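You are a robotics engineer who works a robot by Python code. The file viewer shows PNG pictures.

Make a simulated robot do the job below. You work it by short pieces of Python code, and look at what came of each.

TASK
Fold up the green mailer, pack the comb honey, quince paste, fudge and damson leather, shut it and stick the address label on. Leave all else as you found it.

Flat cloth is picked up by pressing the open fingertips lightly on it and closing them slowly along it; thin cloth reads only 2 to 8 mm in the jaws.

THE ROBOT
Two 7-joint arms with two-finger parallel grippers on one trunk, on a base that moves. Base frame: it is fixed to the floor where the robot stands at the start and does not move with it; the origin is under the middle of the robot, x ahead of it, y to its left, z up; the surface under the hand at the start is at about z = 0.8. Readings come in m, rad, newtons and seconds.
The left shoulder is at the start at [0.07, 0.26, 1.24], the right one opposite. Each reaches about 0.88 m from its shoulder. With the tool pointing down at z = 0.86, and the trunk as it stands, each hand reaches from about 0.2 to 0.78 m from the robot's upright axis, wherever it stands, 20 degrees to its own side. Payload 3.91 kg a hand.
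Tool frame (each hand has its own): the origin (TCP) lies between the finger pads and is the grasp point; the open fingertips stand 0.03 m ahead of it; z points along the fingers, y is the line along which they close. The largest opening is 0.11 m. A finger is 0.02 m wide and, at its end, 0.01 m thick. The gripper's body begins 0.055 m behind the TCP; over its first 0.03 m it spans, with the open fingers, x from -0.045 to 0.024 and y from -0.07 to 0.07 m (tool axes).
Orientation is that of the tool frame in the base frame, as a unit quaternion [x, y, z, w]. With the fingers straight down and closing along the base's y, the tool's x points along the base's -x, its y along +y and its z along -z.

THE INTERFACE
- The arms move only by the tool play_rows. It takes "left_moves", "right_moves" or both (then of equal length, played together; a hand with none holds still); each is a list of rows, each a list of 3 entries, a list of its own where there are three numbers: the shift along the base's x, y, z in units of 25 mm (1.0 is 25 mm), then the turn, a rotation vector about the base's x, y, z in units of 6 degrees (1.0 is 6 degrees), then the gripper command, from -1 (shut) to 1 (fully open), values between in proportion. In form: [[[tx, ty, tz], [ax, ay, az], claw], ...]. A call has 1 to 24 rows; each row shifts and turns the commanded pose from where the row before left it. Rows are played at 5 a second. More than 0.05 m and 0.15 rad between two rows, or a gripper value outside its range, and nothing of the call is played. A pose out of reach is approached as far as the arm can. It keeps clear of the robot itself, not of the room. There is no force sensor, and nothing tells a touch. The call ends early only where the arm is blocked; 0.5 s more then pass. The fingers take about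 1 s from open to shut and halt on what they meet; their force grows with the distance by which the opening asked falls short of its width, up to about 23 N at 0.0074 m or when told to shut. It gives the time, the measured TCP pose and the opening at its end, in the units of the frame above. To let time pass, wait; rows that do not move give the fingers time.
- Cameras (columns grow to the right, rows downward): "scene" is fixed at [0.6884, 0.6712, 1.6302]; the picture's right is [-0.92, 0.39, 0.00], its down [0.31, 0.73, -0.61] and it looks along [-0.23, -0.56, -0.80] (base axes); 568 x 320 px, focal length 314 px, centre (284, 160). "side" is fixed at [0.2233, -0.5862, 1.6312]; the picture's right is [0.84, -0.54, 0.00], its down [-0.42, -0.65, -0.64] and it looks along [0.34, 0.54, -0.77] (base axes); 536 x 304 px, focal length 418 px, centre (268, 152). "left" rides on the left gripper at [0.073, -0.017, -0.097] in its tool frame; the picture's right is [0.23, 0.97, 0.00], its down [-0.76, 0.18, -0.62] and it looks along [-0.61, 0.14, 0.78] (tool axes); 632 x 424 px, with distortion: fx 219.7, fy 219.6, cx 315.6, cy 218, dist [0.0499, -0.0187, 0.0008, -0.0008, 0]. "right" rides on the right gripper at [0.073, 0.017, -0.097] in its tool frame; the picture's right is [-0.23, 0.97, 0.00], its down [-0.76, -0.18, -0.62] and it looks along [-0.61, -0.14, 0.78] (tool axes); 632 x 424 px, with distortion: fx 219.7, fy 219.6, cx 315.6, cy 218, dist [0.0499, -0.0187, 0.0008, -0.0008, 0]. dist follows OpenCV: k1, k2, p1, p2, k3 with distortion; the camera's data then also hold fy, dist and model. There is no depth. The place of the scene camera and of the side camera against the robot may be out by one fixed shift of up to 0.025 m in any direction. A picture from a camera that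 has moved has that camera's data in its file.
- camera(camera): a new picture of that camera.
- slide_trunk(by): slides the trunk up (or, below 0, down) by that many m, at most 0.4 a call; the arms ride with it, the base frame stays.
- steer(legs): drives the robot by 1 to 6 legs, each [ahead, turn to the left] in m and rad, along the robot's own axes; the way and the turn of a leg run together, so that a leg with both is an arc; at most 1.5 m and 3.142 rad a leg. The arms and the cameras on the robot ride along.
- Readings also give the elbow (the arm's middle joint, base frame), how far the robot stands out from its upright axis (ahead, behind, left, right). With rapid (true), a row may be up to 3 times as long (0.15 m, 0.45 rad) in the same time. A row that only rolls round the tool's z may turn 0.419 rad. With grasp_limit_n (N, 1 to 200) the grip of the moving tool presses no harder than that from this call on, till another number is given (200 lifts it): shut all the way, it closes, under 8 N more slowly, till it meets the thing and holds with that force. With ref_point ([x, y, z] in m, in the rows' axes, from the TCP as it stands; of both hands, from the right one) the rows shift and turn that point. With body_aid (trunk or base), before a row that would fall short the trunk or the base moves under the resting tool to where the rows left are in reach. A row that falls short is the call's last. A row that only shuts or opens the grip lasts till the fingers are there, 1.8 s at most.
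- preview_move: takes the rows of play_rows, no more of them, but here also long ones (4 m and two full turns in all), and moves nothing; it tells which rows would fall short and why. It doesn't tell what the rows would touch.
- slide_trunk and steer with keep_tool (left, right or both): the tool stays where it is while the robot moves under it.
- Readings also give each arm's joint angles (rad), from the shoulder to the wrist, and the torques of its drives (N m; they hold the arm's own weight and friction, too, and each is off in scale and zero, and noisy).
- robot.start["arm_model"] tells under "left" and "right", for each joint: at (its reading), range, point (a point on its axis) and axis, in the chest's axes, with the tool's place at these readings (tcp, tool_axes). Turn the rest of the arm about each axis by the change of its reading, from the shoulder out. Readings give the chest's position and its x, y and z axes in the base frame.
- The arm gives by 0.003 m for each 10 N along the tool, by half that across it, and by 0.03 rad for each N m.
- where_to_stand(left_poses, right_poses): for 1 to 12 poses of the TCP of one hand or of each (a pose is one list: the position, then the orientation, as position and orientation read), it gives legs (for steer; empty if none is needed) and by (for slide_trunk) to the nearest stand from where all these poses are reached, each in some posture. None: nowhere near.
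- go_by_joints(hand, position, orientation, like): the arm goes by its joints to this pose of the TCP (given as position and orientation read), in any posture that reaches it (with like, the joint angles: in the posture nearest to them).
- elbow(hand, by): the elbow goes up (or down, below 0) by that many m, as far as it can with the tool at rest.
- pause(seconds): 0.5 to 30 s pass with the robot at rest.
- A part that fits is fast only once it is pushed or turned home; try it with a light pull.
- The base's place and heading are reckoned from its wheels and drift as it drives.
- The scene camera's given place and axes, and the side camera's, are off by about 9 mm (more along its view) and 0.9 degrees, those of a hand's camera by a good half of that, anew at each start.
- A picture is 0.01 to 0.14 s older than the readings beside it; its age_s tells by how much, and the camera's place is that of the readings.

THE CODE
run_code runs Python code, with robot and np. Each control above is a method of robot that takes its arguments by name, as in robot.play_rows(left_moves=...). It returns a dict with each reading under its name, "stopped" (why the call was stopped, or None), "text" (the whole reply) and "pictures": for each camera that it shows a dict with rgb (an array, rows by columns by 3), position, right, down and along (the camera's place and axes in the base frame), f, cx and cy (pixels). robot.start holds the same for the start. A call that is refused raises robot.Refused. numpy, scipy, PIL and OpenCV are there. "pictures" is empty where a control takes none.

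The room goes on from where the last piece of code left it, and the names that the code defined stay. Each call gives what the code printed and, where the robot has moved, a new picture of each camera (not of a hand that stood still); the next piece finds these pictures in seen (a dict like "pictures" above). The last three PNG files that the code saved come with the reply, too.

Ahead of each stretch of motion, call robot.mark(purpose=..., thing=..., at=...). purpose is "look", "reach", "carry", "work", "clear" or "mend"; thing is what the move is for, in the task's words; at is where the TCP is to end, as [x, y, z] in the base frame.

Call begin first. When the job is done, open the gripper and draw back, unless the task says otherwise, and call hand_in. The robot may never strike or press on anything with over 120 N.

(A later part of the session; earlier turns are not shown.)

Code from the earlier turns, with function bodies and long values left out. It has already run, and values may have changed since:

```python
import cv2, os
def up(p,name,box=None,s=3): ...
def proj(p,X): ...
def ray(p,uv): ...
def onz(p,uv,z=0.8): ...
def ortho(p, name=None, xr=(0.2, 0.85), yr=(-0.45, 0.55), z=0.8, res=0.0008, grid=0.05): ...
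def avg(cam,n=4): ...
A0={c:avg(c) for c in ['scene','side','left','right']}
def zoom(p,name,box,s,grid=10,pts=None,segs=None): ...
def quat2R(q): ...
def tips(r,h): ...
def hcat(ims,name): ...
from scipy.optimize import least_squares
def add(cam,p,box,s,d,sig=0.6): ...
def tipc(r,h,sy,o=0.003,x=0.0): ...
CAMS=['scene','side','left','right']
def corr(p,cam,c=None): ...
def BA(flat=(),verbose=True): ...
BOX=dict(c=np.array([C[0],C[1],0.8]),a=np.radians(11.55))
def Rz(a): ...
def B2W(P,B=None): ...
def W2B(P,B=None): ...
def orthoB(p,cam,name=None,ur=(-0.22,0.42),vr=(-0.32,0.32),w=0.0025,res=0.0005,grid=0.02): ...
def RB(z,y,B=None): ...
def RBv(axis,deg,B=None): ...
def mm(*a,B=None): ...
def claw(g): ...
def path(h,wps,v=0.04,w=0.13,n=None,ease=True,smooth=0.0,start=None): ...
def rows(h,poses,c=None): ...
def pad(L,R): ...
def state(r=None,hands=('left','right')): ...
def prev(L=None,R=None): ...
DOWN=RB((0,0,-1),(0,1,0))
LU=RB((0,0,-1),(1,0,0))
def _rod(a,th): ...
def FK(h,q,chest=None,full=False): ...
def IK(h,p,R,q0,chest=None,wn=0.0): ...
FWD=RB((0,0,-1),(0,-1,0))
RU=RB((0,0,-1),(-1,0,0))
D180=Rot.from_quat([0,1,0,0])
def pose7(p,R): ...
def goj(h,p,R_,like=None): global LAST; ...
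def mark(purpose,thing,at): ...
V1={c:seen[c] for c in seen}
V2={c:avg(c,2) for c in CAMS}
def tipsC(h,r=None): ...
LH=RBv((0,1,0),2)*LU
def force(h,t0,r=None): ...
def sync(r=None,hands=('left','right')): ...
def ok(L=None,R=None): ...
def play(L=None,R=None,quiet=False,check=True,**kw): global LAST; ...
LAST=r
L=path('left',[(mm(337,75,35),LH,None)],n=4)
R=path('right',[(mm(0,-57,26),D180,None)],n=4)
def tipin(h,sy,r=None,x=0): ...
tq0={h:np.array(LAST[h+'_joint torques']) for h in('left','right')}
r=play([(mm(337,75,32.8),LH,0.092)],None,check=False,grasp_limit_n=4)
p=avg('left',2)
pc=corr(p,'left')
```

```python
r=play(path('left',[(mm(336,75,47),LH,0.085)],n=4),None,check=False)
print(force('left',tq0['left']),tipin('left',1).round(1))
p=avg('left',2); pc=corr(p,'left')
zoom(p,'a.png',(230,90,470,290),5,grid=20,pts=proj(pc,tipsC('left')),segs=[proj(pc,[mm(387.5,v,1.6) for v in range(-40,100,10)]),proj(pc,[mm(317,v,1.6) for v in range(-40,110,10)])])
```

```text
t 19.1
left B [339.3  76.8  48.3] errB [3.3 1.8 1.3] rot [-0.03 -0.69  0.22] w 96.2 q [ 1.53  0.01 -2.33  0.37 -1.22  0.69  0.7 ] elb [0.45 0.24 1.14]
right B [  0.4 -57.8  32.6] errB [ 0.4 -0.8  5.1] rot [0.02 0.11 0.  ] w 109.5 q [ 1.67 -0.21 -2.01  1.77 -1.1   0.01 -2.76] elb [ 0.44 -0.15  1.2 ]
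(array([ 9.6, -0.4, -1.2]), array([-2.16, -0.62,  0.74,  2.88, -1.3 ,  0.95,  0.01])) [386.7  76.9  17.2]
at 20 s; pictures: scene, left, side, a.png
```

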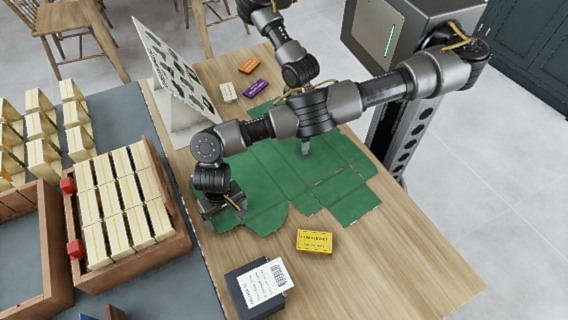

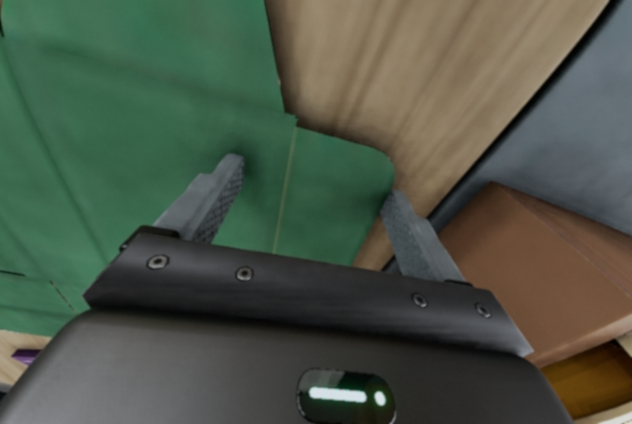

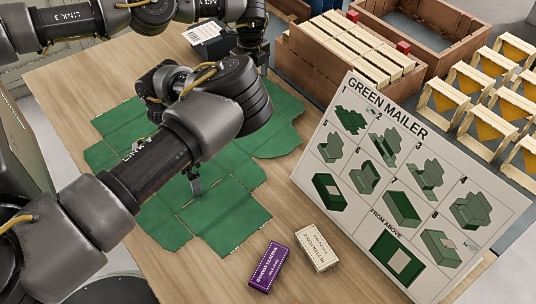

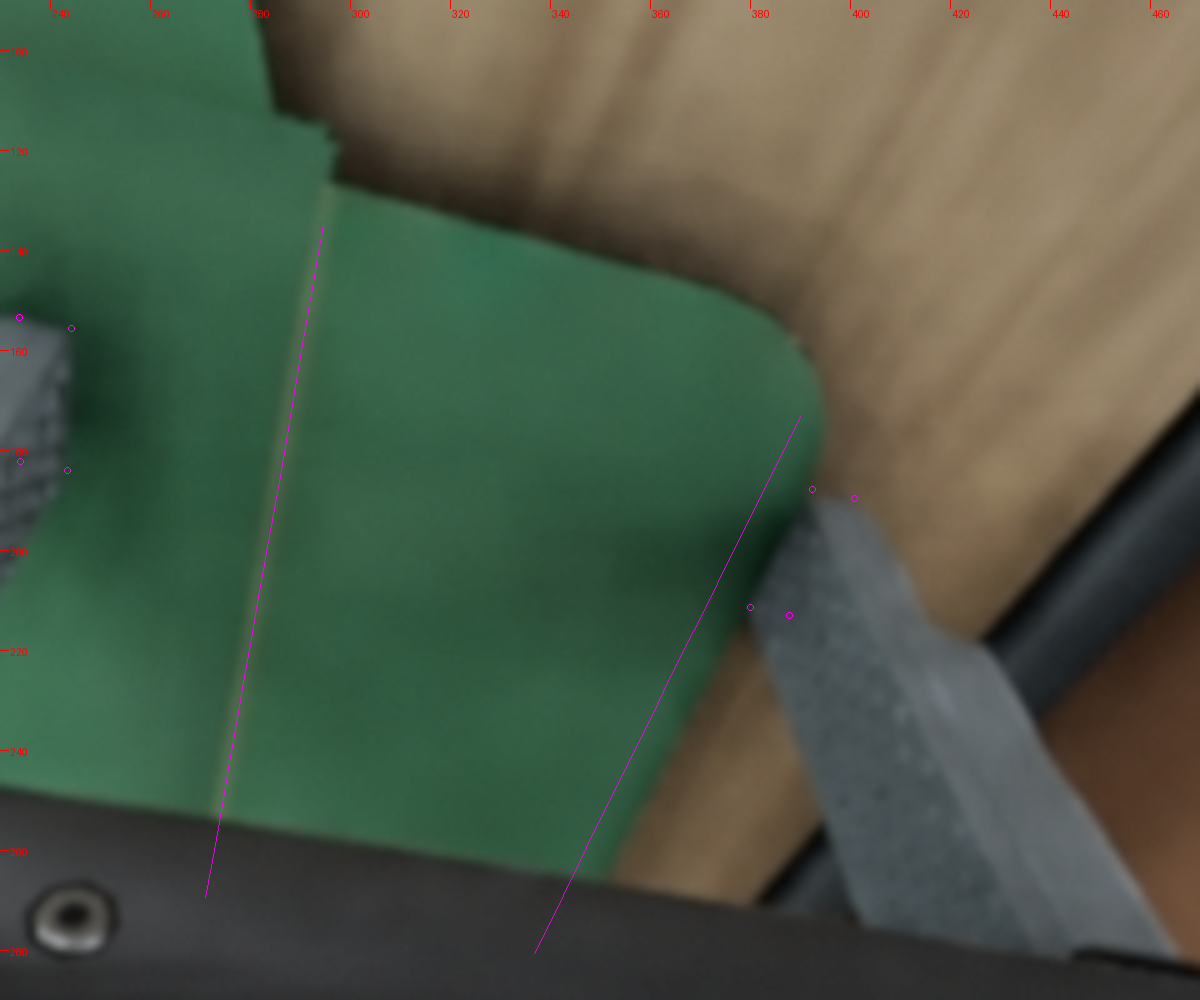

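```python
def onv(p,uv,v,B=None):
    B=B or BOX
    o=W2B(p['position'],B); d=ray(p,uv)@Rz(B['a']); return (o+d*(v/1000-o[1])/d[1])*1000
def onu(p,uv,u,B=None):
    B=B or BOX
    o=W2B(p['position'],B); d=ray(p,uv)@Rz(B['a']); return (o+d*(u/1000-o[0])/d[0])*1000
print(onv(pc,(296,126.5),107.4),onv(pc,(285,112),113.7))
# full outline model
def Rax(a,deg): return _rod(np.array(a,float),np.radians(deg))
def model(A,B=None,t=1.6):
    """A: dict of fold angles in deg. returns dict name->polygon (world)"""
    g=lambda k:A.get(k,0.0); out={}
    def T(parent,pt,ax,deg):
        R,o=parent; Rl=Rax(ax,deg); pt=np.array([pt[0],pt[1],t]); return (R@Rl,o+R@(pt-Rl@pt))
    I=(np.eye(3),np.zeros(3))
    def put(n,X,poly):
        P=np.array([[a,b,t] for a,b in poly]); out[n]=B2W((P@X[0].T+X[1])/1000,B)
    put('base',I,[(-81,-126),(81,-126),(81,126),(-81,126)])
    F=T(I,(-81,0),(0,1,0),g('front')); put('front',F,[(-81,-123),(-157,-123),(-157,123),(-81,123)])
    K=T(I,(81,0),(0,-1,0),g('back')); put('back',K,[(81,-123),(158,-123),(158,123),(81,123)])
    Ld=T(K,(158,0),(0,-1,0),g('lid')); put('lid',Ld,[(158,-114),(317,-114),(317,114),(158,114)])
    Tk=T(Ld,(317,0),(0,-1,0),g('tuck')); put('tuck',Tk,[(317,-108),(372,-107),(383,-102),(387,-90),(387,90),(383,102),(372,107),(317,108)])
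    for s,n in((1,'L'),(-1,'R')):
        X=T(F,(0,s*123),(s,0,0),g('ef'+n)); put('ef'+n,X,[(-85,s*123),(-85,s*199),(-140,s*199),(-152,s*175),(-155,s*123)])
        X=T(K,(0,s*123),(s,0,0),g('eb'+n)); put('eb'+n,X,[(85,s*123),(85,s*199),(140,s*199),(152,s*175),(155,s*123)])
        X=T(Ld,(0,s*114),(s,0,0),g('d'+n)); put('d'+n,X,[(160,s*114),(168,s*138),(190,s*160),(227,s*181),(286,s*181),(310,s*114)])
        O=T(I,(0,s*126.5),(s,0,0),g('o'+n)); put('o'+n,O,[(-81,s*126.5),(81,s*126.5),(81,s*202),(-81,s*202)])
        Sx=T(O,(0,s*202),(s,0,0),g('i'+n)/2); X=T(Sx,(0,s*208),(s,0,0),g('i'+n)/2); put('i'+n,X,[(-78,s*208),(78,s*208),(75,s*283),(-75,s*283)])
        for c in(-43,43): put('s%s%d'%(n,c),I,[(c-17,s*116.5),(c+17,s*116.5),(c+17,s*121.5),(c-17,s*121.5)])
    return out
def outline(pc,M,only=None):
    sg=[]
    for n,P in M.items():
        if only and n not in only: continue
        for a,b in zip(P,np.roll(P,-1,0)):
            Q=a+np.linspace(0,1,9)[:,None]*(b-a); U=proj(pc,Q)
            d=Q-pc['position']; okk=(d@pc['along'])/np.linalg.norm(d,axis=1)>0.45
            for i in range(8):
                if okk[i] and okk[i+1]: sg.append(U[i:i+2])
    return sg
BOX0=dict(BOX); 
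def show(p,cam,A,box,s,name=None,only=None,B=None,tips=None):
    pc=corr(p,cam); return zoom(p,name,box,s,grid=20,segs=outline(pc,model(A,B),only) if A is not None else None,pts=proj(pc,tipsC(tips)) if tips else None)
show(p,'left',{},(0,0,480,380),3,'a.png')
show(seen['side'],'side',{},(130,60,320,230),7,'b.png')
```

```text
[317.26560607 107.4          8.47145203] [309.76937521 113.7          8.65997234]
at 20 s; pictures: a.png, b.png
```

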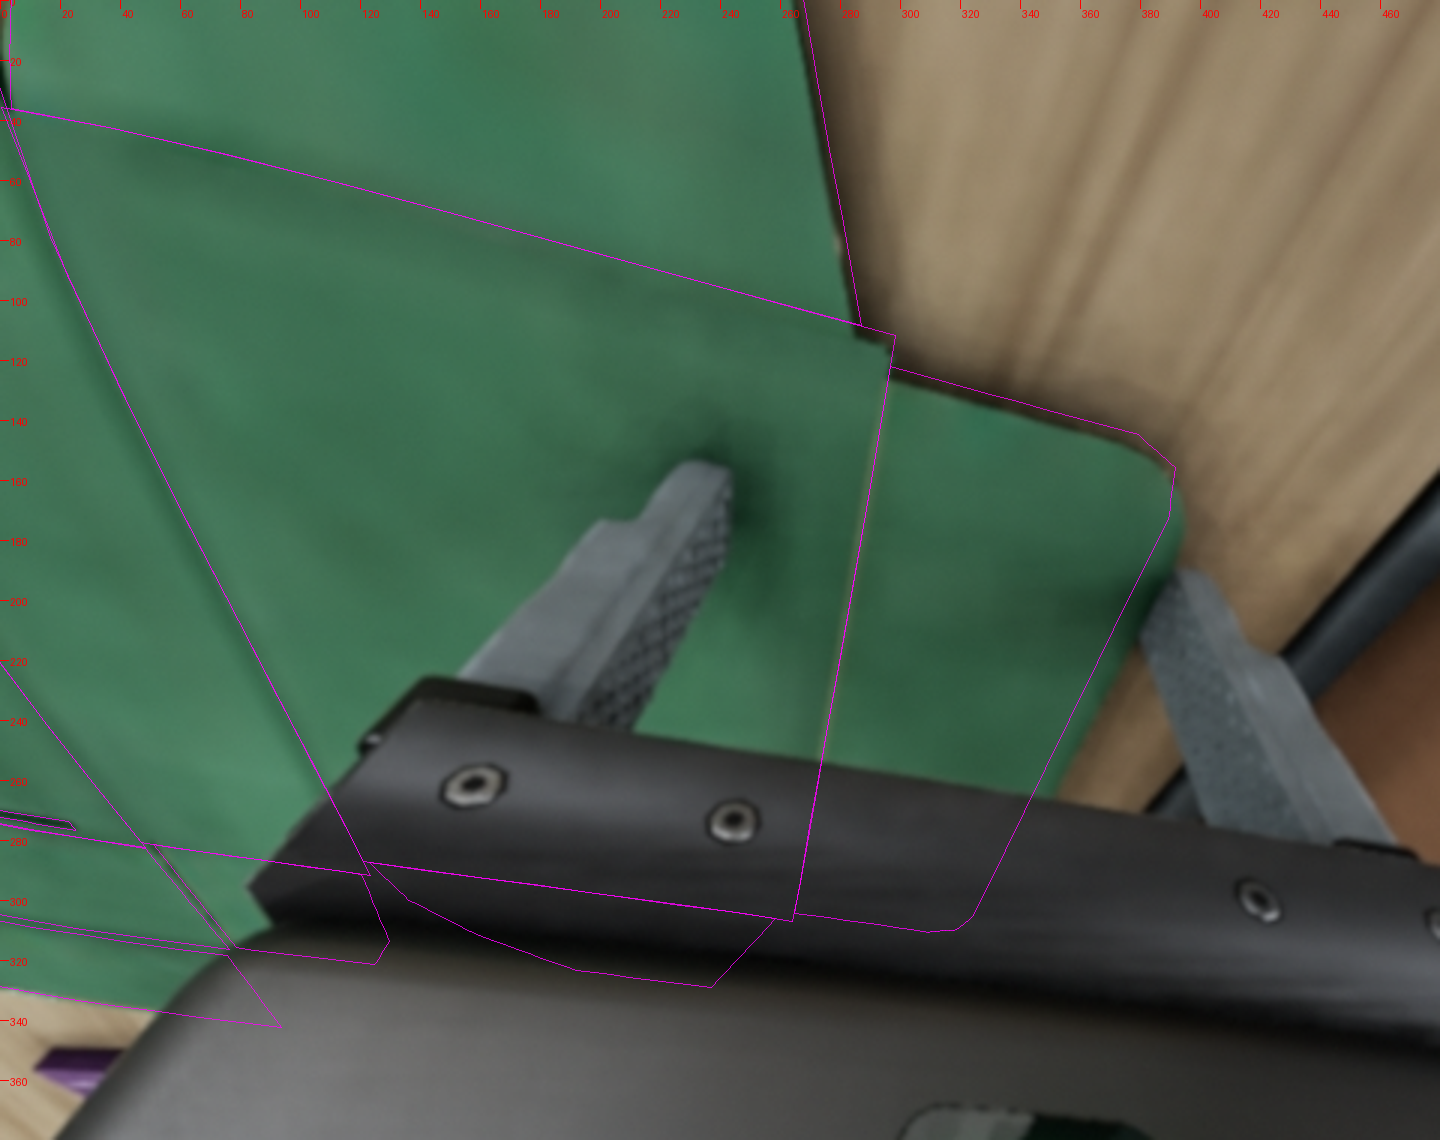

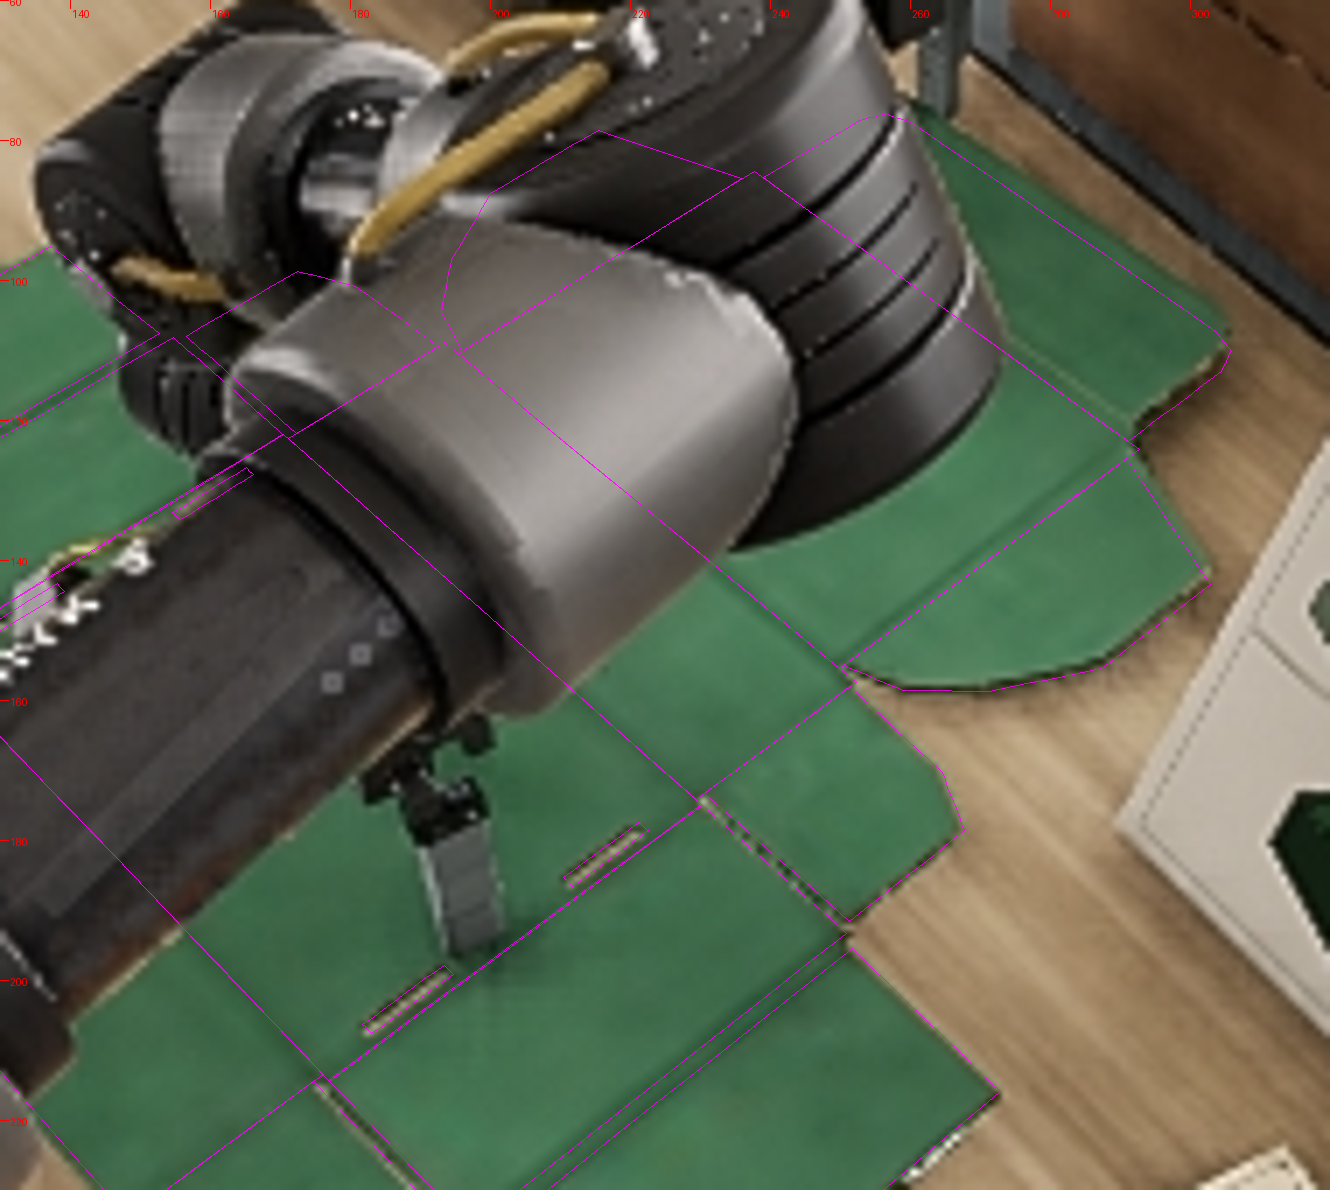

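```python
def arc_pose(th,rad,hinge,sgn,R_,half,dw=0):
    pass
th0=np.degrees(np.arctan2(15.6,69.7)); L=[]
for th in np.linspace(th0,62,11)[1:]:
    rad=71.2-1.2*(th-th0)/(62-th0)
    tu=317+rad*np.cos(np.radians(th)); tw=1.6+rad*np.sin(np.radians(th))
    L.append((mm(336+(tu-386.7),75,47+(tw-17.2)),LH,0.085))
r=play(L,None)
print(force('left',tq0['left']),tipin('left',1).round(1))
p=avg('left',2); pc=corr(p,'left')
show(p,'left',dict(tuck=62),(100,40,500,300),3.5,'a.png',only=['lid','tuck','dL'],tips='left');
```

```text
every row is in reach
t 25.3
left B [298.1  76.8  92.8] errB [-1.   1.8 -0.4] rot [-0.08 -0.44  0.15] w 87.1 q [ 1.71  0.25 -2.09  0.99 -1.25  0.4   0.96] elb [0.44 0.33 1.21]
right B [  1.  -57.1  33. ] errB [ 1.  -0.1  5.5] rot [0. 0. 0.] w 109.4 q [ 1.68 -0.21 -2.    1.77 -1.1   0.02 -2.75] elb [ 0.43 -0.15  1.2 ]
(array([3. , 2.1, 0.5]), array([-1.62,  0.13,  3.17,  1.49, -0.01,  0.15,  0.05])) [340.8  76.9  61.6]
at 25 s; pictures: scene, left, side, a.png
```

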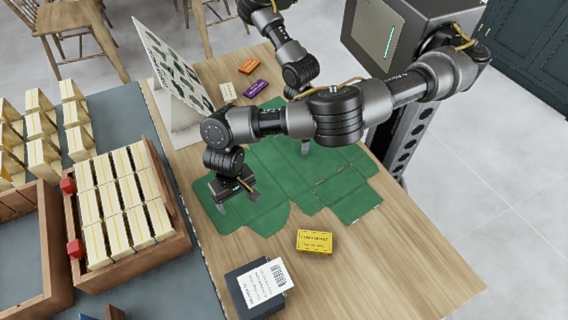

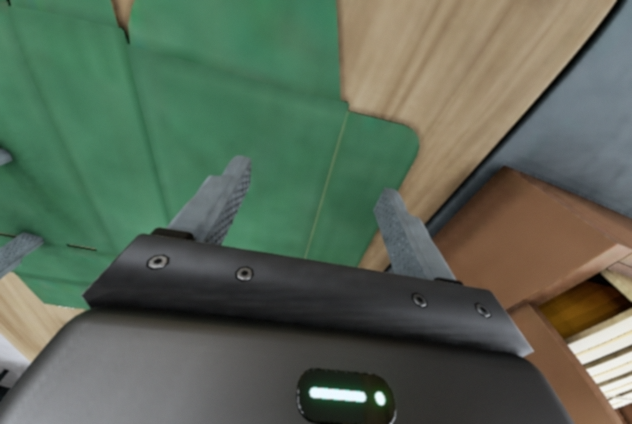

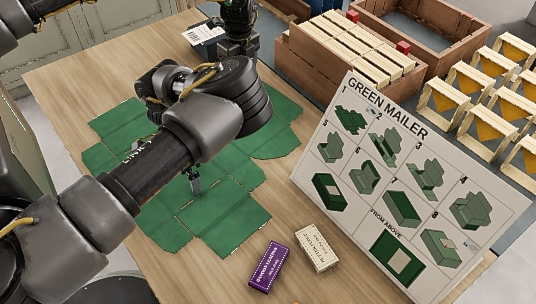

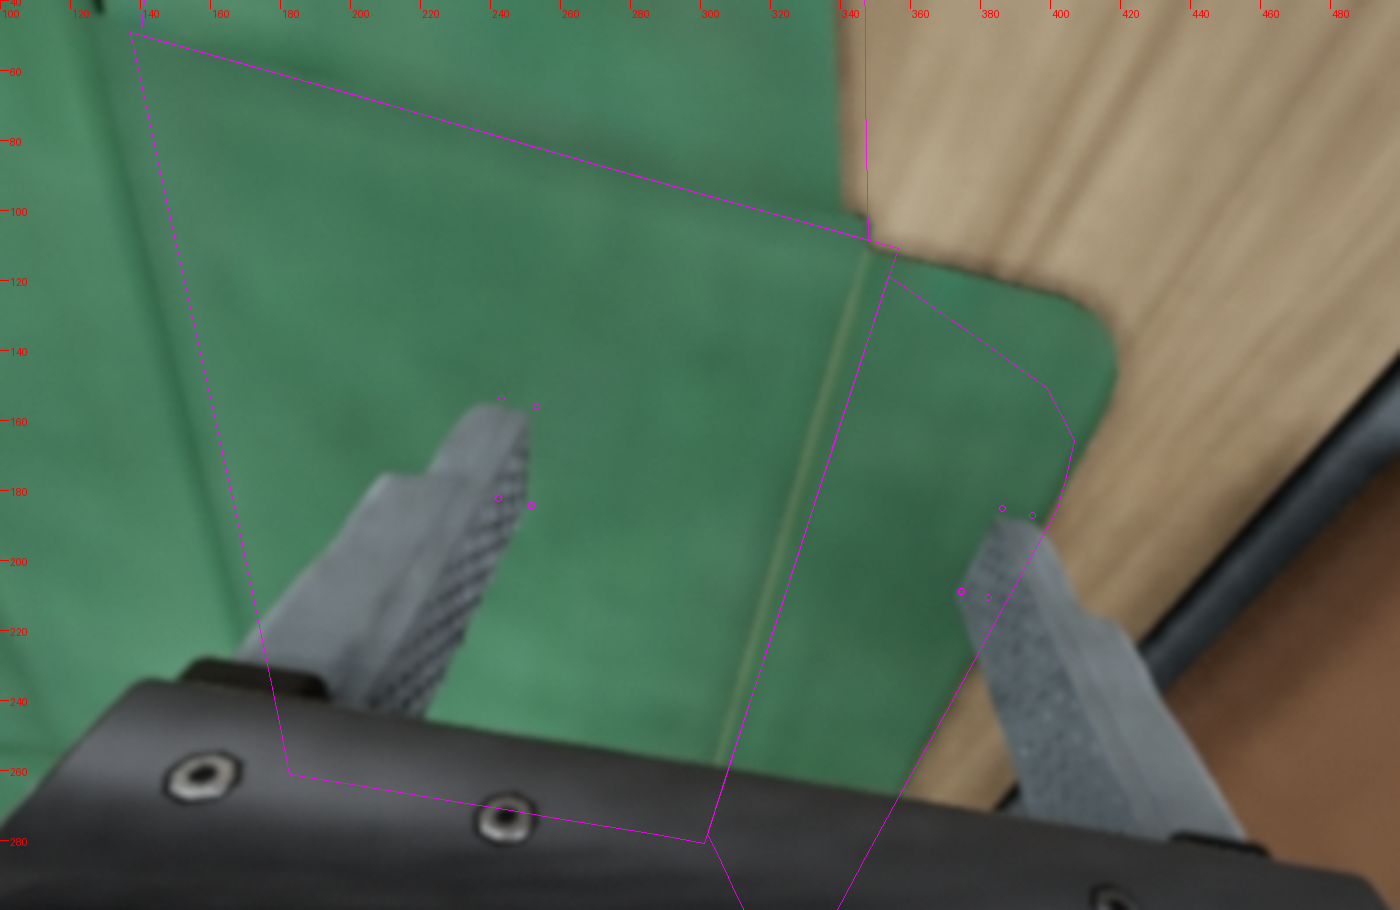

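```python
from scipy.ndimage import map_coordinates
TH=3.0; Z0=0.6   # board thickness, table height in the nominal frame (mm)
def masks(rgb):
    f=rgb.astype(np.float32)+2; s=f.sum(2); R_,G_,B_=f[...,0],f[...,1],f[...,2]
    g=(G_-R_)/(G_+R_)
    robot_=(np.abs(R_-B_)/(R_+B_)<0.07)&(g<0.07)|((B_>R_)&(B_>G_*0.97))
    return g,robot_
def fit(views,A,free=(),pose=True,B=None,only=None,it=(8,5,3,2.5),verbose=True,anybg=False):
    B=dict(B or BOX); A=dict(A); B['c']=B['c'].copy()
    PC=[(corr(p,c),)+masks(p['rgb']) for c,p in views]
    def unpack(x):
        b=dict(B); a=dict(A); i=0
        if pose: b['c']=B['c']+Rz(B['a'])@np.array([x[0],x[1],0])/1000; b['a']=B['a']+np.radians(x[2]); i=3
        for k,d in zip(free,x[i:]): a[k]=A.get(k,0)+d
        return a,b
    x=np.zeros(3*pose+len(free))
    for rng in it:
        a,b=unpack(x); M=model(a,b); obs=[]
        for vi,(pc,g,rb) in enumerate(PC):
            Hh,W=g.shape; mk=np.zeros((Hh*2,W*2),np.uint8)
            for n,P in M.items():
                if n[0]=='s': continue
                Q=np.vstack([a_+np.linspace(0,1,9)[:-1,None]*(b_-a_) for a_,b_ in zip(P,np.roll(P,-1,0))]); d=Q-pc['position']
                Q=Q[(d@pc['along'])/np.linalg.norm(d,axis=1)>0.4]
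                if len(Q)>2: cv2.fillPoly(mk,[np.round(proj(pc,Q)*2-0.5).astype(np.int32)],1)
            mk=cv2.morphologyEx(mk,cv2.MORPH_CLOSE,np.ones((7,7),np.uint8))
            for n,P in M.items():
                if n[0]=='s' or (only and n not in only): continue
                for j in range(len(P)):
                    if n[0]=='d' and j<3: continue
                    a_,b_=P[j],P[(j+1)%len(P)]; ln=np.linalg.norm(b_-a_)
                    for t in np.arange(0.004,ln-0.003,0.007)/ln:
                        X=a_+t*(b_-a_); d=X-pc['position']
                        if d@pc['along']/np.linalg.norm(d)<0.5: continue
                        u0=proj(pc,X); e=proj(pc,X+(b_-a_)*0.01)-u0; e/=np.linalg.norm(e); nn=np.array([-e[1],e[0]])
                        if not(rng+4<u0[0]<W-rng-4 and rng+4<u0[1]<Hh-rng-4): continue
                        m1=mk[tuple((2*(u0+2.5*nn)).astype(int)[::-1])]; m2=mk[tuple((2*(u0-2.5*nn)).astype(int)[::-1])]
                        if m1==m2: continue
                        if m1: nn=-nn
                        ts=np.arange(-rng-1.5,rng+1.6,0.25); U=u0+ts[:,None]*nn-0.5
                        gv=map_coordinates(g,U.T[::-1],order=1); r_=map_coordinates(rb.astype(np.float32),U.T[::-1],order=0)
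                        gi,go=gv[:4].mean(),gv[-4:].mean()
                        if gi<0.12 or go>(0.07 if anybg else -0.03) or (not anybg and r_[-6:].any()): continue
                        k=np.argmax(gv<(gi+go)/2); tt=ts[k-1]+0.25*(gv[k-1]-(gi+go)/2)/(gv[k-1]-gv[k]+1e-9)
                        obs.append((vi,n,j,t,u0+tt*nn,nn))
        def f(x):
            a,b=unpack(x); M=model(a,b); r=[]
            for vi in range(len(PC)):
                o=[q for q in obs if q[0]==vi]
                if not o: continue
                X=np.array([M[n][j]+t*(M[n][(j+1)%len(M[n])]-M[n][j]) for _,n,j,t,_,_ in o])
                r.append(((proj(PC[vi][0],X)-np.array([q[4] for q in o]))*np.array([q[5] for q in o])).sum(1))
            return np.concatenate(r+[x*0.02])
        s=least_squares(f,x,loss='soft_l1',f_scale=0.7,diff_step=None); x=s.x
    a,b=unpack(x)
    if verbose:
        sd=np.sqrt(np.diag(np.linalg.inv(s.jac.T@s.jac)))*0.7
        print('n',[sum(q[0]==vi for q in obs) for vi in range(len(PC))],'rms',np.sqrt(np.mean(s.fun**2)).round(2),'dx',x.round(1),'sd',sd.round(1),{k:round(v,1) for k,v in a.items()},b['c'].round(4),round(np.degrees(b['a']),2))
    return a,b
_model=model
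def model(A,B=None,t=2.6): return _model(A,B,t)
a,b=fit([(c,A0[c]) for c in CAMS]+[('left',V1['left']),('left',V2['left']),('right',V2['right'])],{})
V={c:avg(c,2) for c in CAMS}
a,b=fit([(c,V[c]) for c in CAMS],{},free=['tuck','lid'],it=(12,8,5,3,2.5))
a,b=fit([(c,V[c]) for c in CAMS],{},B=b)
show(V['left'],'left',{},(0,0,480,380),3,'a.png',B=b); show(V['side'],'side',{},(70,60,320,270),5,'b.png',B=b);
```

```text
n [260, 203, 62, 24, 115, 42, 15] rms 0.56 dx [-0.8 -0.  -0. ] sd [0.1 0.1 0. ] {} [0.3732 0.1053 0.8   ] 11.51
n [165, 181, 49, 9] rms 0.51 dx [-5.6 -0.8  0.9  0.3 -0.4] sd [0.1 0.2 0.  1.  0.3] {'tuck': np.float64(0.3), 'lid': np.float64(-0.4)} [0.3687 0.1035 0.8   ] 12.43
n [165, 181, 49, 11] rms 0.52 dx [-0.2  0.   0. ] sd [0.1 0.2 0. ] {} [0.3685 0.1035 0.8   ] 12.45
at 25 s; pictures: a.png, b.png
```

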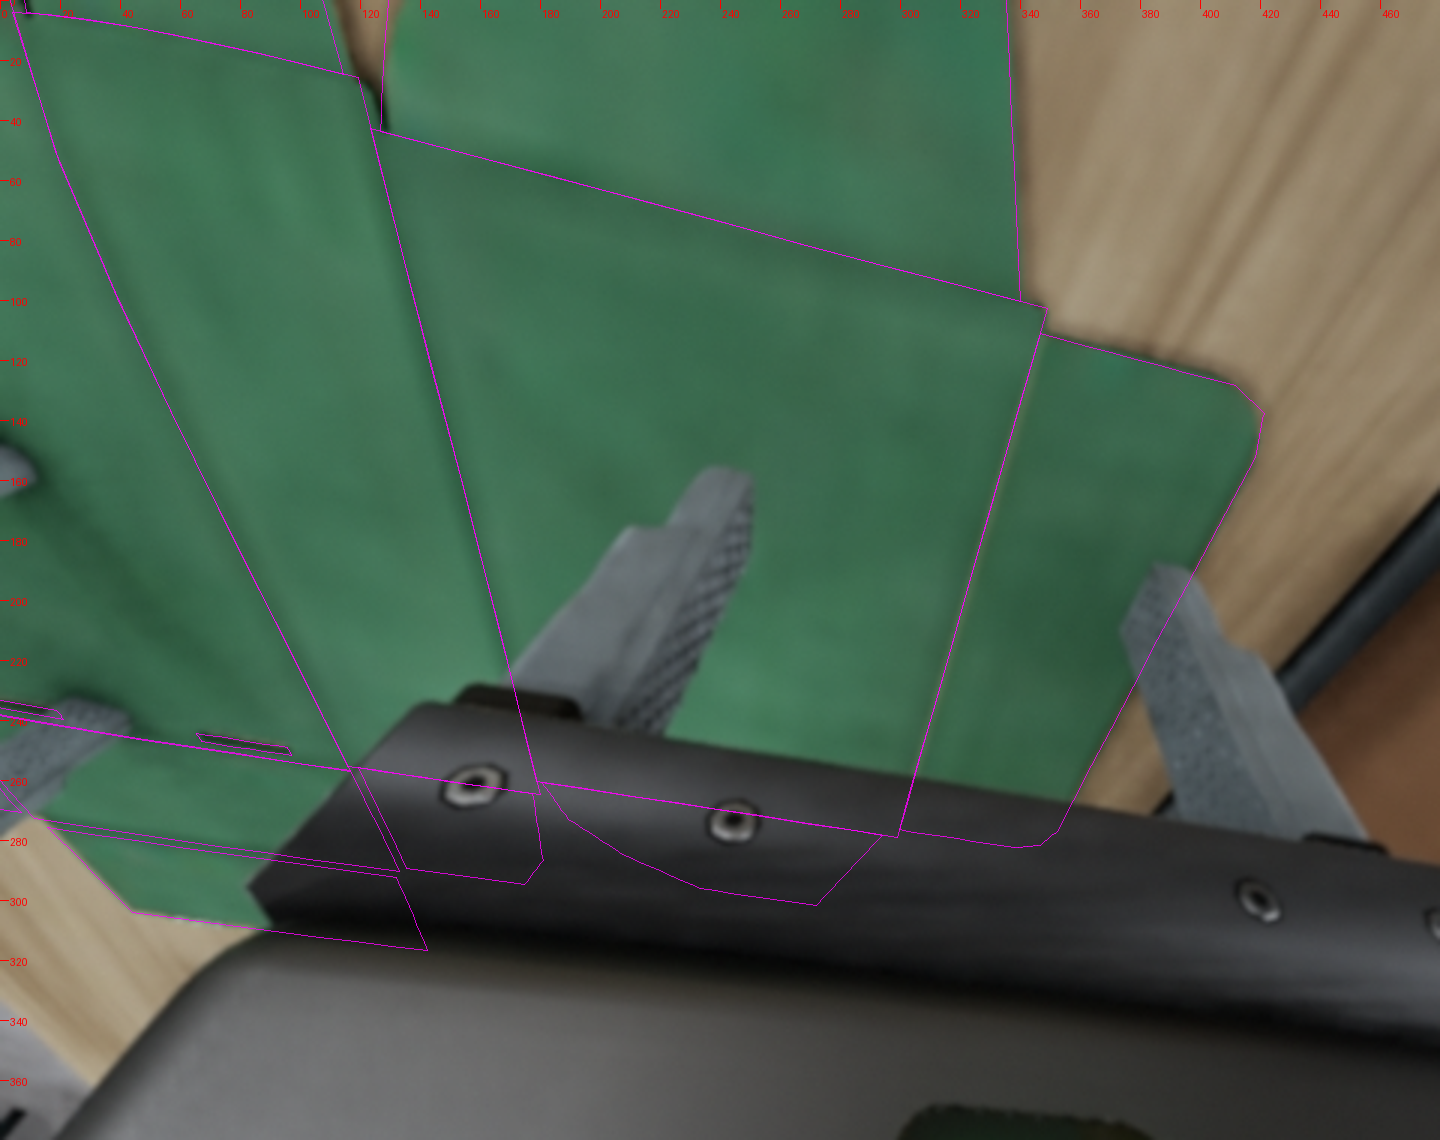

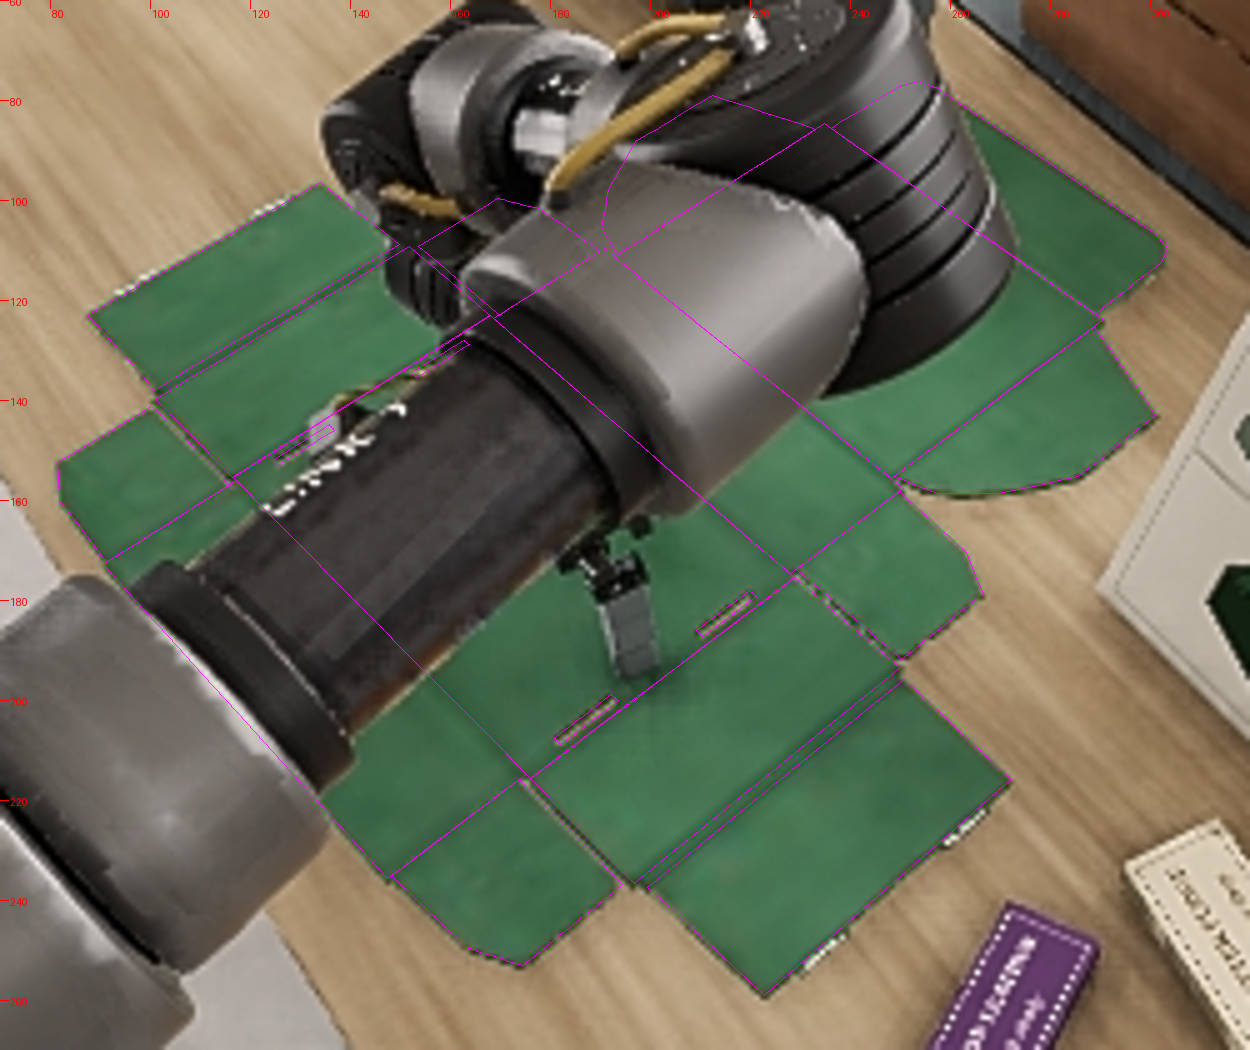

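```python
print(LAST['right_joint torques'],tq0['right'])
print(force('right',np.array([26.76,1.62,10.37,-1.07,0.08,-0.21,0.0])))
print(LAST['text'])
```

```text
[18.04, -0.4, 5.29, -1.86, 0.4, -0.48, -0.01] [17.17  0.02  5.52 -2.25  1.02 -0.96  0.01]
(array([-2.2, -4. , 28.6]), array([-8.72, -2.02, -5.08, -0.79,  0.32, -0.27, -0.01]))
time: 25.3
left_position: [0.6507, 0.2404, 0.8928]
left_orientation: [0.631, 0.775, -0.011, -0.008]
left_gripper_width: 0.0871
left_joint angles: [1.714, 0.253, -2.089, 0.988, -1.251, 0.401, 0.96]
left_joint torques: [21.12, -0.8, 5.97, -1.47, -0.1, 0.21, -0.13]
left_elbow: [0.4416, 0.3292, 1.2133]
right_position: [0.3864, 0.0497, 0.833]
right_orientation: [0.0, 1.0, 0.0, 0.0]
right_gripper_width: 0.1094
right_joint angles: [1.684, -0.209, -2.005, 1.773, -1.101, 0.021, -2.752]
right_joint torques: [18.04, -0.4, 5.29, -1.86, 0.4, -0.48, -0.01]
right_elbow: [0.4343, -0.1536, 1.2014]
left joints allow a turn about the tool's z of: [4.189, -2.094]
trunk travel left (down, up): [-0.69, 0.25]
robot x, y, heading: [0.0004, 0.0039, -0.002]
stands out: [0.714, 0.284, 0.412, 0.328]
chest position: [-0.0003, -0.0007, 1.1759]
chest axes: [[1.0, 0.0, 0.0011], [0.0, 1.0, 0.0002], [-0.0011, -0.0002, 1.0]]
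at 25 s; pictures: none, as the robot has not moved
```

```python
BOX=b
def frames():
    global DOWN,LU,FWD,RU,LH
    DOWN=RB((0,0,-1),(0,1,0)); LU=RB((0,0,-1),(1,0,0)); FWD=RB((0,0,-1),(0,-1,0)); RU=RB((0,0,-1),(-1,0,0)); LH=RBv((0,1,0),2)*LU
frames()
mark('mend','green mailer: hook the lid flap edge again',mm(337,65,32))
L=path('left',[(mm(337,65,55),LH,0.11),(mm(337,65,34),LH,0.11)],v=0.02,smooth=0.5)+[(mm(337,65,32),LH,0.11)]
r=play(L,None,grasp_limit_n=200)
tq0['left']=np.array(r['left_joint torques']); print(tipin('left',1).round(1),r['chest position'])
p=avg('left',2); show(p,'left',{},(330,130,470,290),6,'a.png',tips='left');
```

```text
every row is in reach
t 26.7
left B [337.4  66.5  32.4] errB [0.4 1.5 0.4] rot [ 0.05 -0.05  0.14] w 109.8 q [ 1.56  0.06 -2.3   0.54 -1.16  0.62  0.82] elb [0.45 0.26 1.15]
right B [  5.9 -56.4  33. ] errB [ 1.  -0.1  5.5] rot [0. 0. 0.] w 109.4 q [ 1.68 -0.21 -2.    1.77 -1.1   0.02 -2.75] elb [ 0.43 -0.15  1.21]
[391.2  66.7   0.5] [-0.0004, -0.0007, 1.1759]
at 27 s; pictures: scene, left, side, a.png
```

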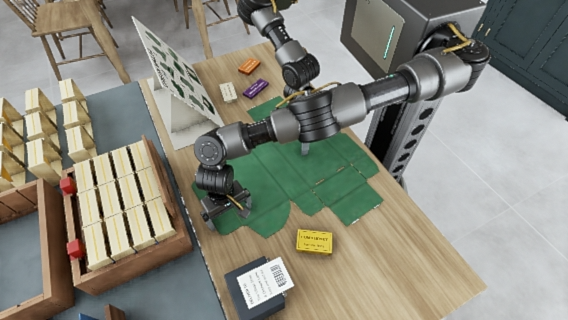

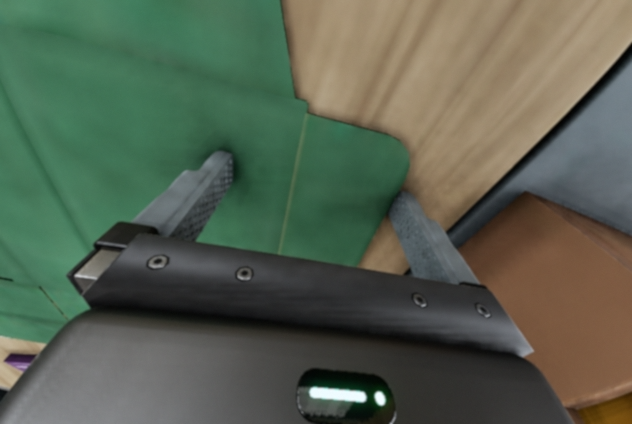

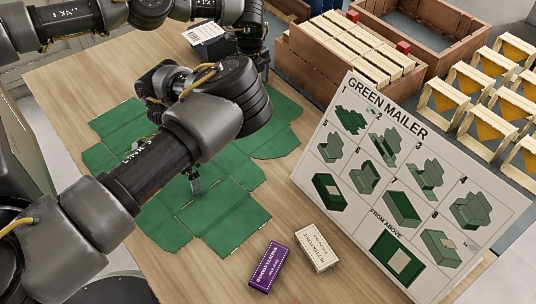

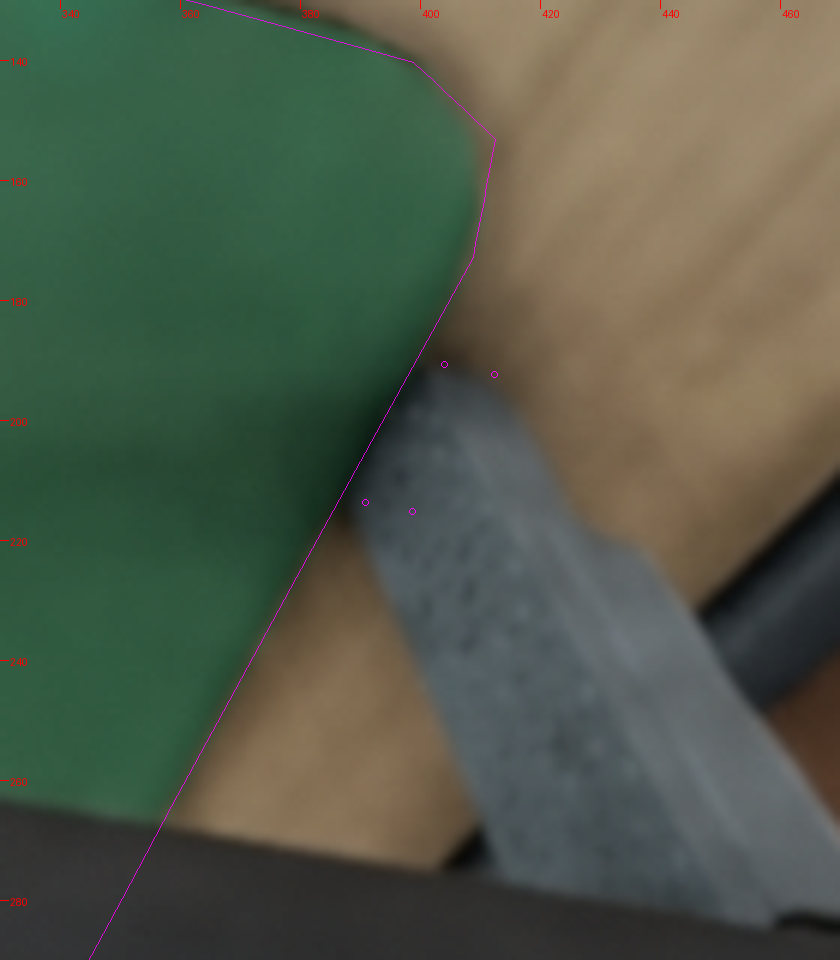

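```python
mark('work','green mailer: lift the lid by its flap edge',mm(330,65,100))
r=play([(mm(337,65,31),LH,0.11),(mm(337,65,31),LH,0.06)],None,check=False,grasp_limit_n=4)
print(force('left',tq0['left']),tipin('left',1).round(1))
if r['left_gripper_width']>0.085:
    r=play(path('left',[(mm(336,65,61),LH,0.06)],n=6),None,check=False)
    print(force('left',tq0['left']),tipin('left',1).round(1),r['chest position'])
Vx={c:robot.camera(camera=c)['pictures'][c] for c in('left',)}
show(Vx['left'],'left',dict(lid=5,tuck=8),(100,40,500,300),3.5,'a.png',only=['lid','tuck','dL']);
```

```text
t 32.0
left B [339.5  64.8  31.9] errB [ 2.5 -0.2  0.9] rot [ 0.09 -0.46  0.21] w 99.8 q [ 1.55  0.05 -2.31  0.52 -1.15  0.63  0.82] elb [0.45 0.26 1.15]
right B [  5.9 -56.4  33. ] errB [ 1.  -0.1  5.5] rot [0. 0. 0.] w 109.4 q [ 1.68 -0.21 -2.    1.77 -1.1   0.02 -2.75] elb [ 0.43 -0.15  1.2 ]
(array([ 5.9, -0.4,  0.5]), array([-2.31, -1.  , -0.35,  1.46, -1.11,  0.67, -0.12])) [388.6  65.    0.6]
t 34.3
left B [339.   66.5  62.1] errB [3.  1.5 1.1] rot [ 0.09 -0.46  0.21] w 95.0 q [ 1.61  0.09 -2.25  0.6  -1.21  0.59  0.81] elb [0.45 0.27 1.17]
right B [  5.6 -56.2  33. ] errB [0.7 0.  5.5] rot [0.02 0.11 0.11] w 110.0 q [ 1.68 -0.21 -2.    1.78 -1.1   0.02 -2.75] elb [ 0.43 -0.15  1.21]
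(array([7.5, 0.9, 0.1]), array([-2.23, -1.38,  1.03,  2.32, -0.97,  0.91, -0.05])) [385.7  66.7  30.8] [0.0, -0.0013, 1.1769]
at 35 s; pictures: scene, left, side, a.png
```

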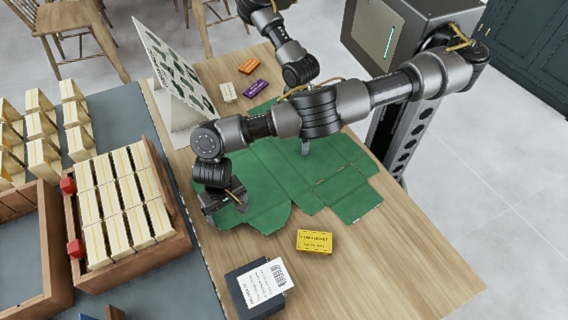

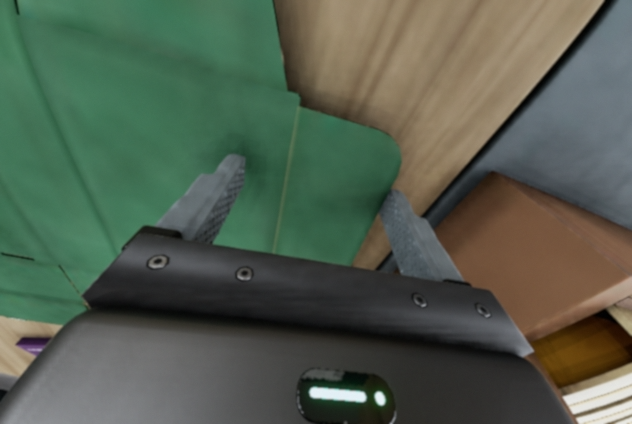

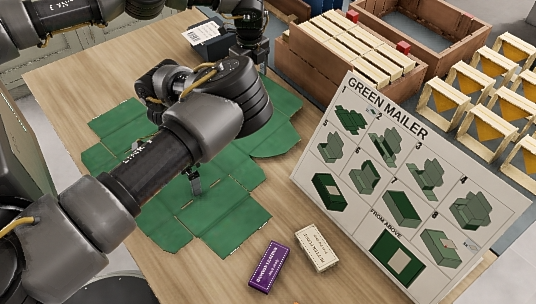

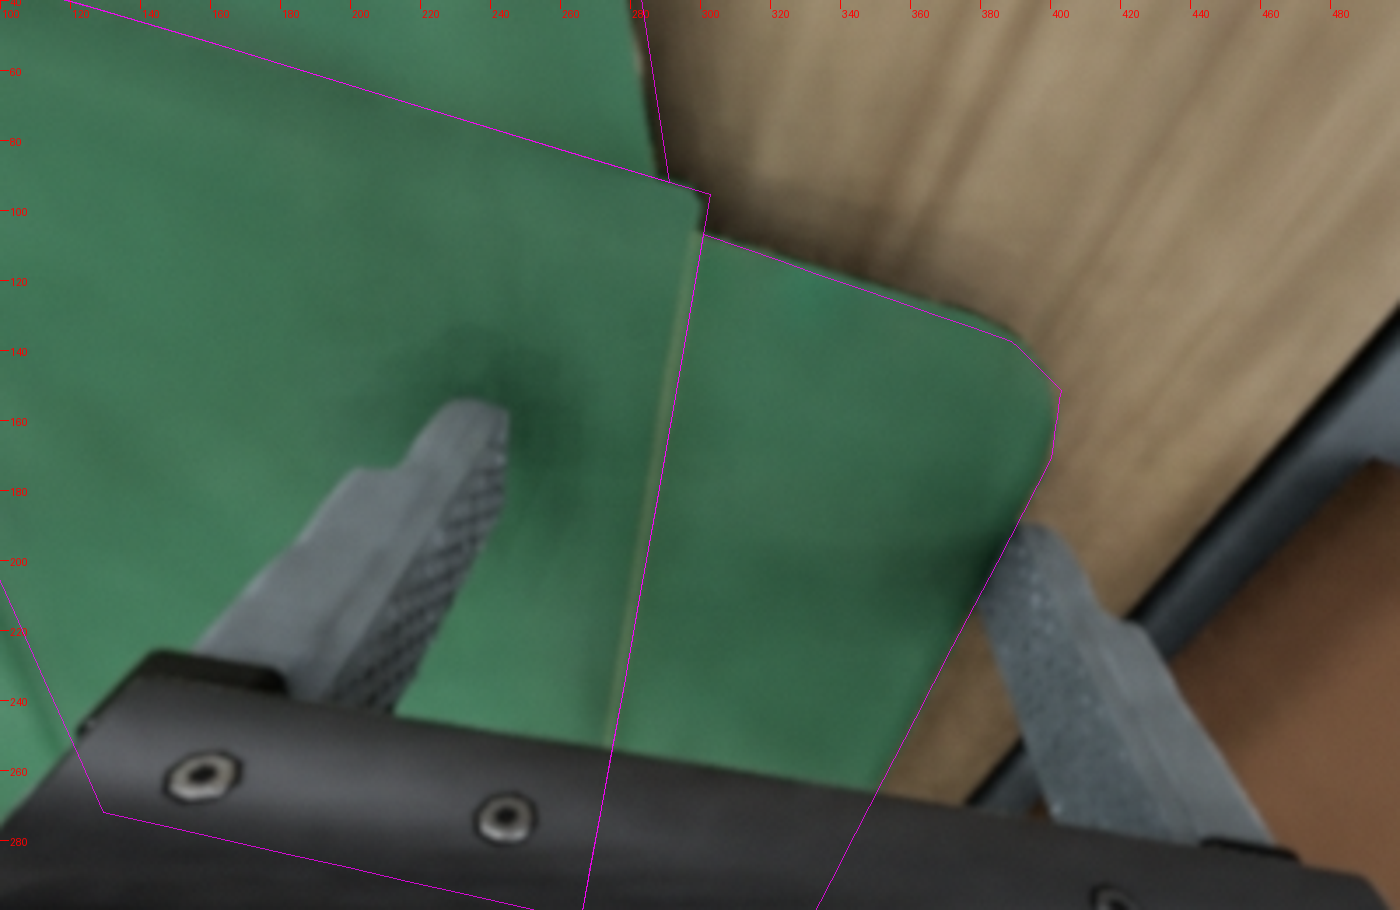

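```python
Va=dict(seen)
r=play(path('left',[(mm(331,65,91),LH,0.04)],n=6),None,check=False)
print(force('left',tq0['left']),tipin('left',1).round(1),r['chest position'])
```

```text
t 38.5
left B [334.9  66.   90.3] errB [ 3.9  1.  -0.7] rot [ 0.09 -0.46  0.37] w 95.0 q [ 1.67  0.12 -2.19  0.68 -1.26  0.55  0.83] elb [0.45 0.28 1.2 ]
right B [  5.6 -56.2  33. ] errB [0.7 0.  5.5] rot [0.02 0.11 0.11] w 110.0 q [ 1.68 -0.21 -2.    1.78 -1.1   0.02 -2.75] elb [ 0.43 -0.15  1.21]
(array([7.6, 1.2, 0.2]), array([-2.22, -1.25,  1.4 ,  2.4 , -0.92,  0.97, -0.09])) [381.6  66.4  59. ] [-0.0001, -0.0011, 1.1769]
at 39 s; pictures: scene, left, side
```

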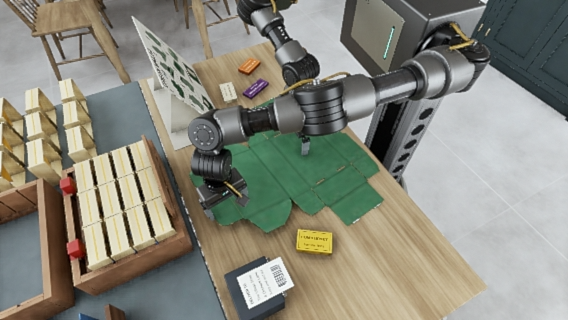

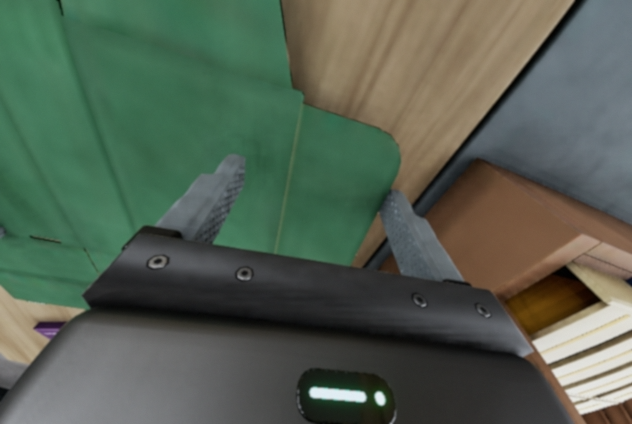

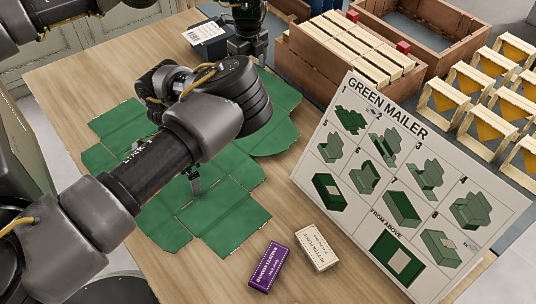

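```python
Vb=dict(seen)
a1,b1=fit([(c,Va[c]) for c in Va],dict(lid=5,tuck=7),free=['back','lid','tuck','dL','dR'])
a2,b2=fit([(c,Vb[c]) for c in Vb],dict(lid=12,tuck=7),free=['back','lid','tuck','dL','dR'],it=(12,8,5,3,2.5))
show(Vb['left'],'left',a2,(0,0,480,380),3,'a.png',B=b2); show(Vb['side'],'side',a2,(70,50,320,270),5,'b.png',B=b2);
```

```text
n [149, 7, 35, 180] rms 0.53 dx [-0.6 -0.1  0.3  2.1 -2.  -2.1  1.5  1.3] sd [0.2 0.2 0.  0.3 0.6 1.5 1.5 1.4] {'lid': np.float64(3.0), 'tuck': np.float64(4.9), 'back': np.float64(2.1), 'dL': np.float64(1.5), 'dR': np.float64(1.3)} [0.3679 0.1033 0.8   ] 12.71
n [133, 12, 41, 163] rms 0.58 dx [-0.8 -0.3  0.3  4.8 -5.4 -3.4  1.4  0.5] sd [0.1 0.2 0.  0.3 0.6 1.4 1.3 1.4] {'lid': np.float64(6.6), 'tuck': np.float64(3.6), 'back': np.float64(4.8), 'dL': np.float64(1.4), 'dR': np.float64(0.5)} [0.3678 0.103  0.8   ] 12.72
at 39 s; pictures: a.png, b.png
```

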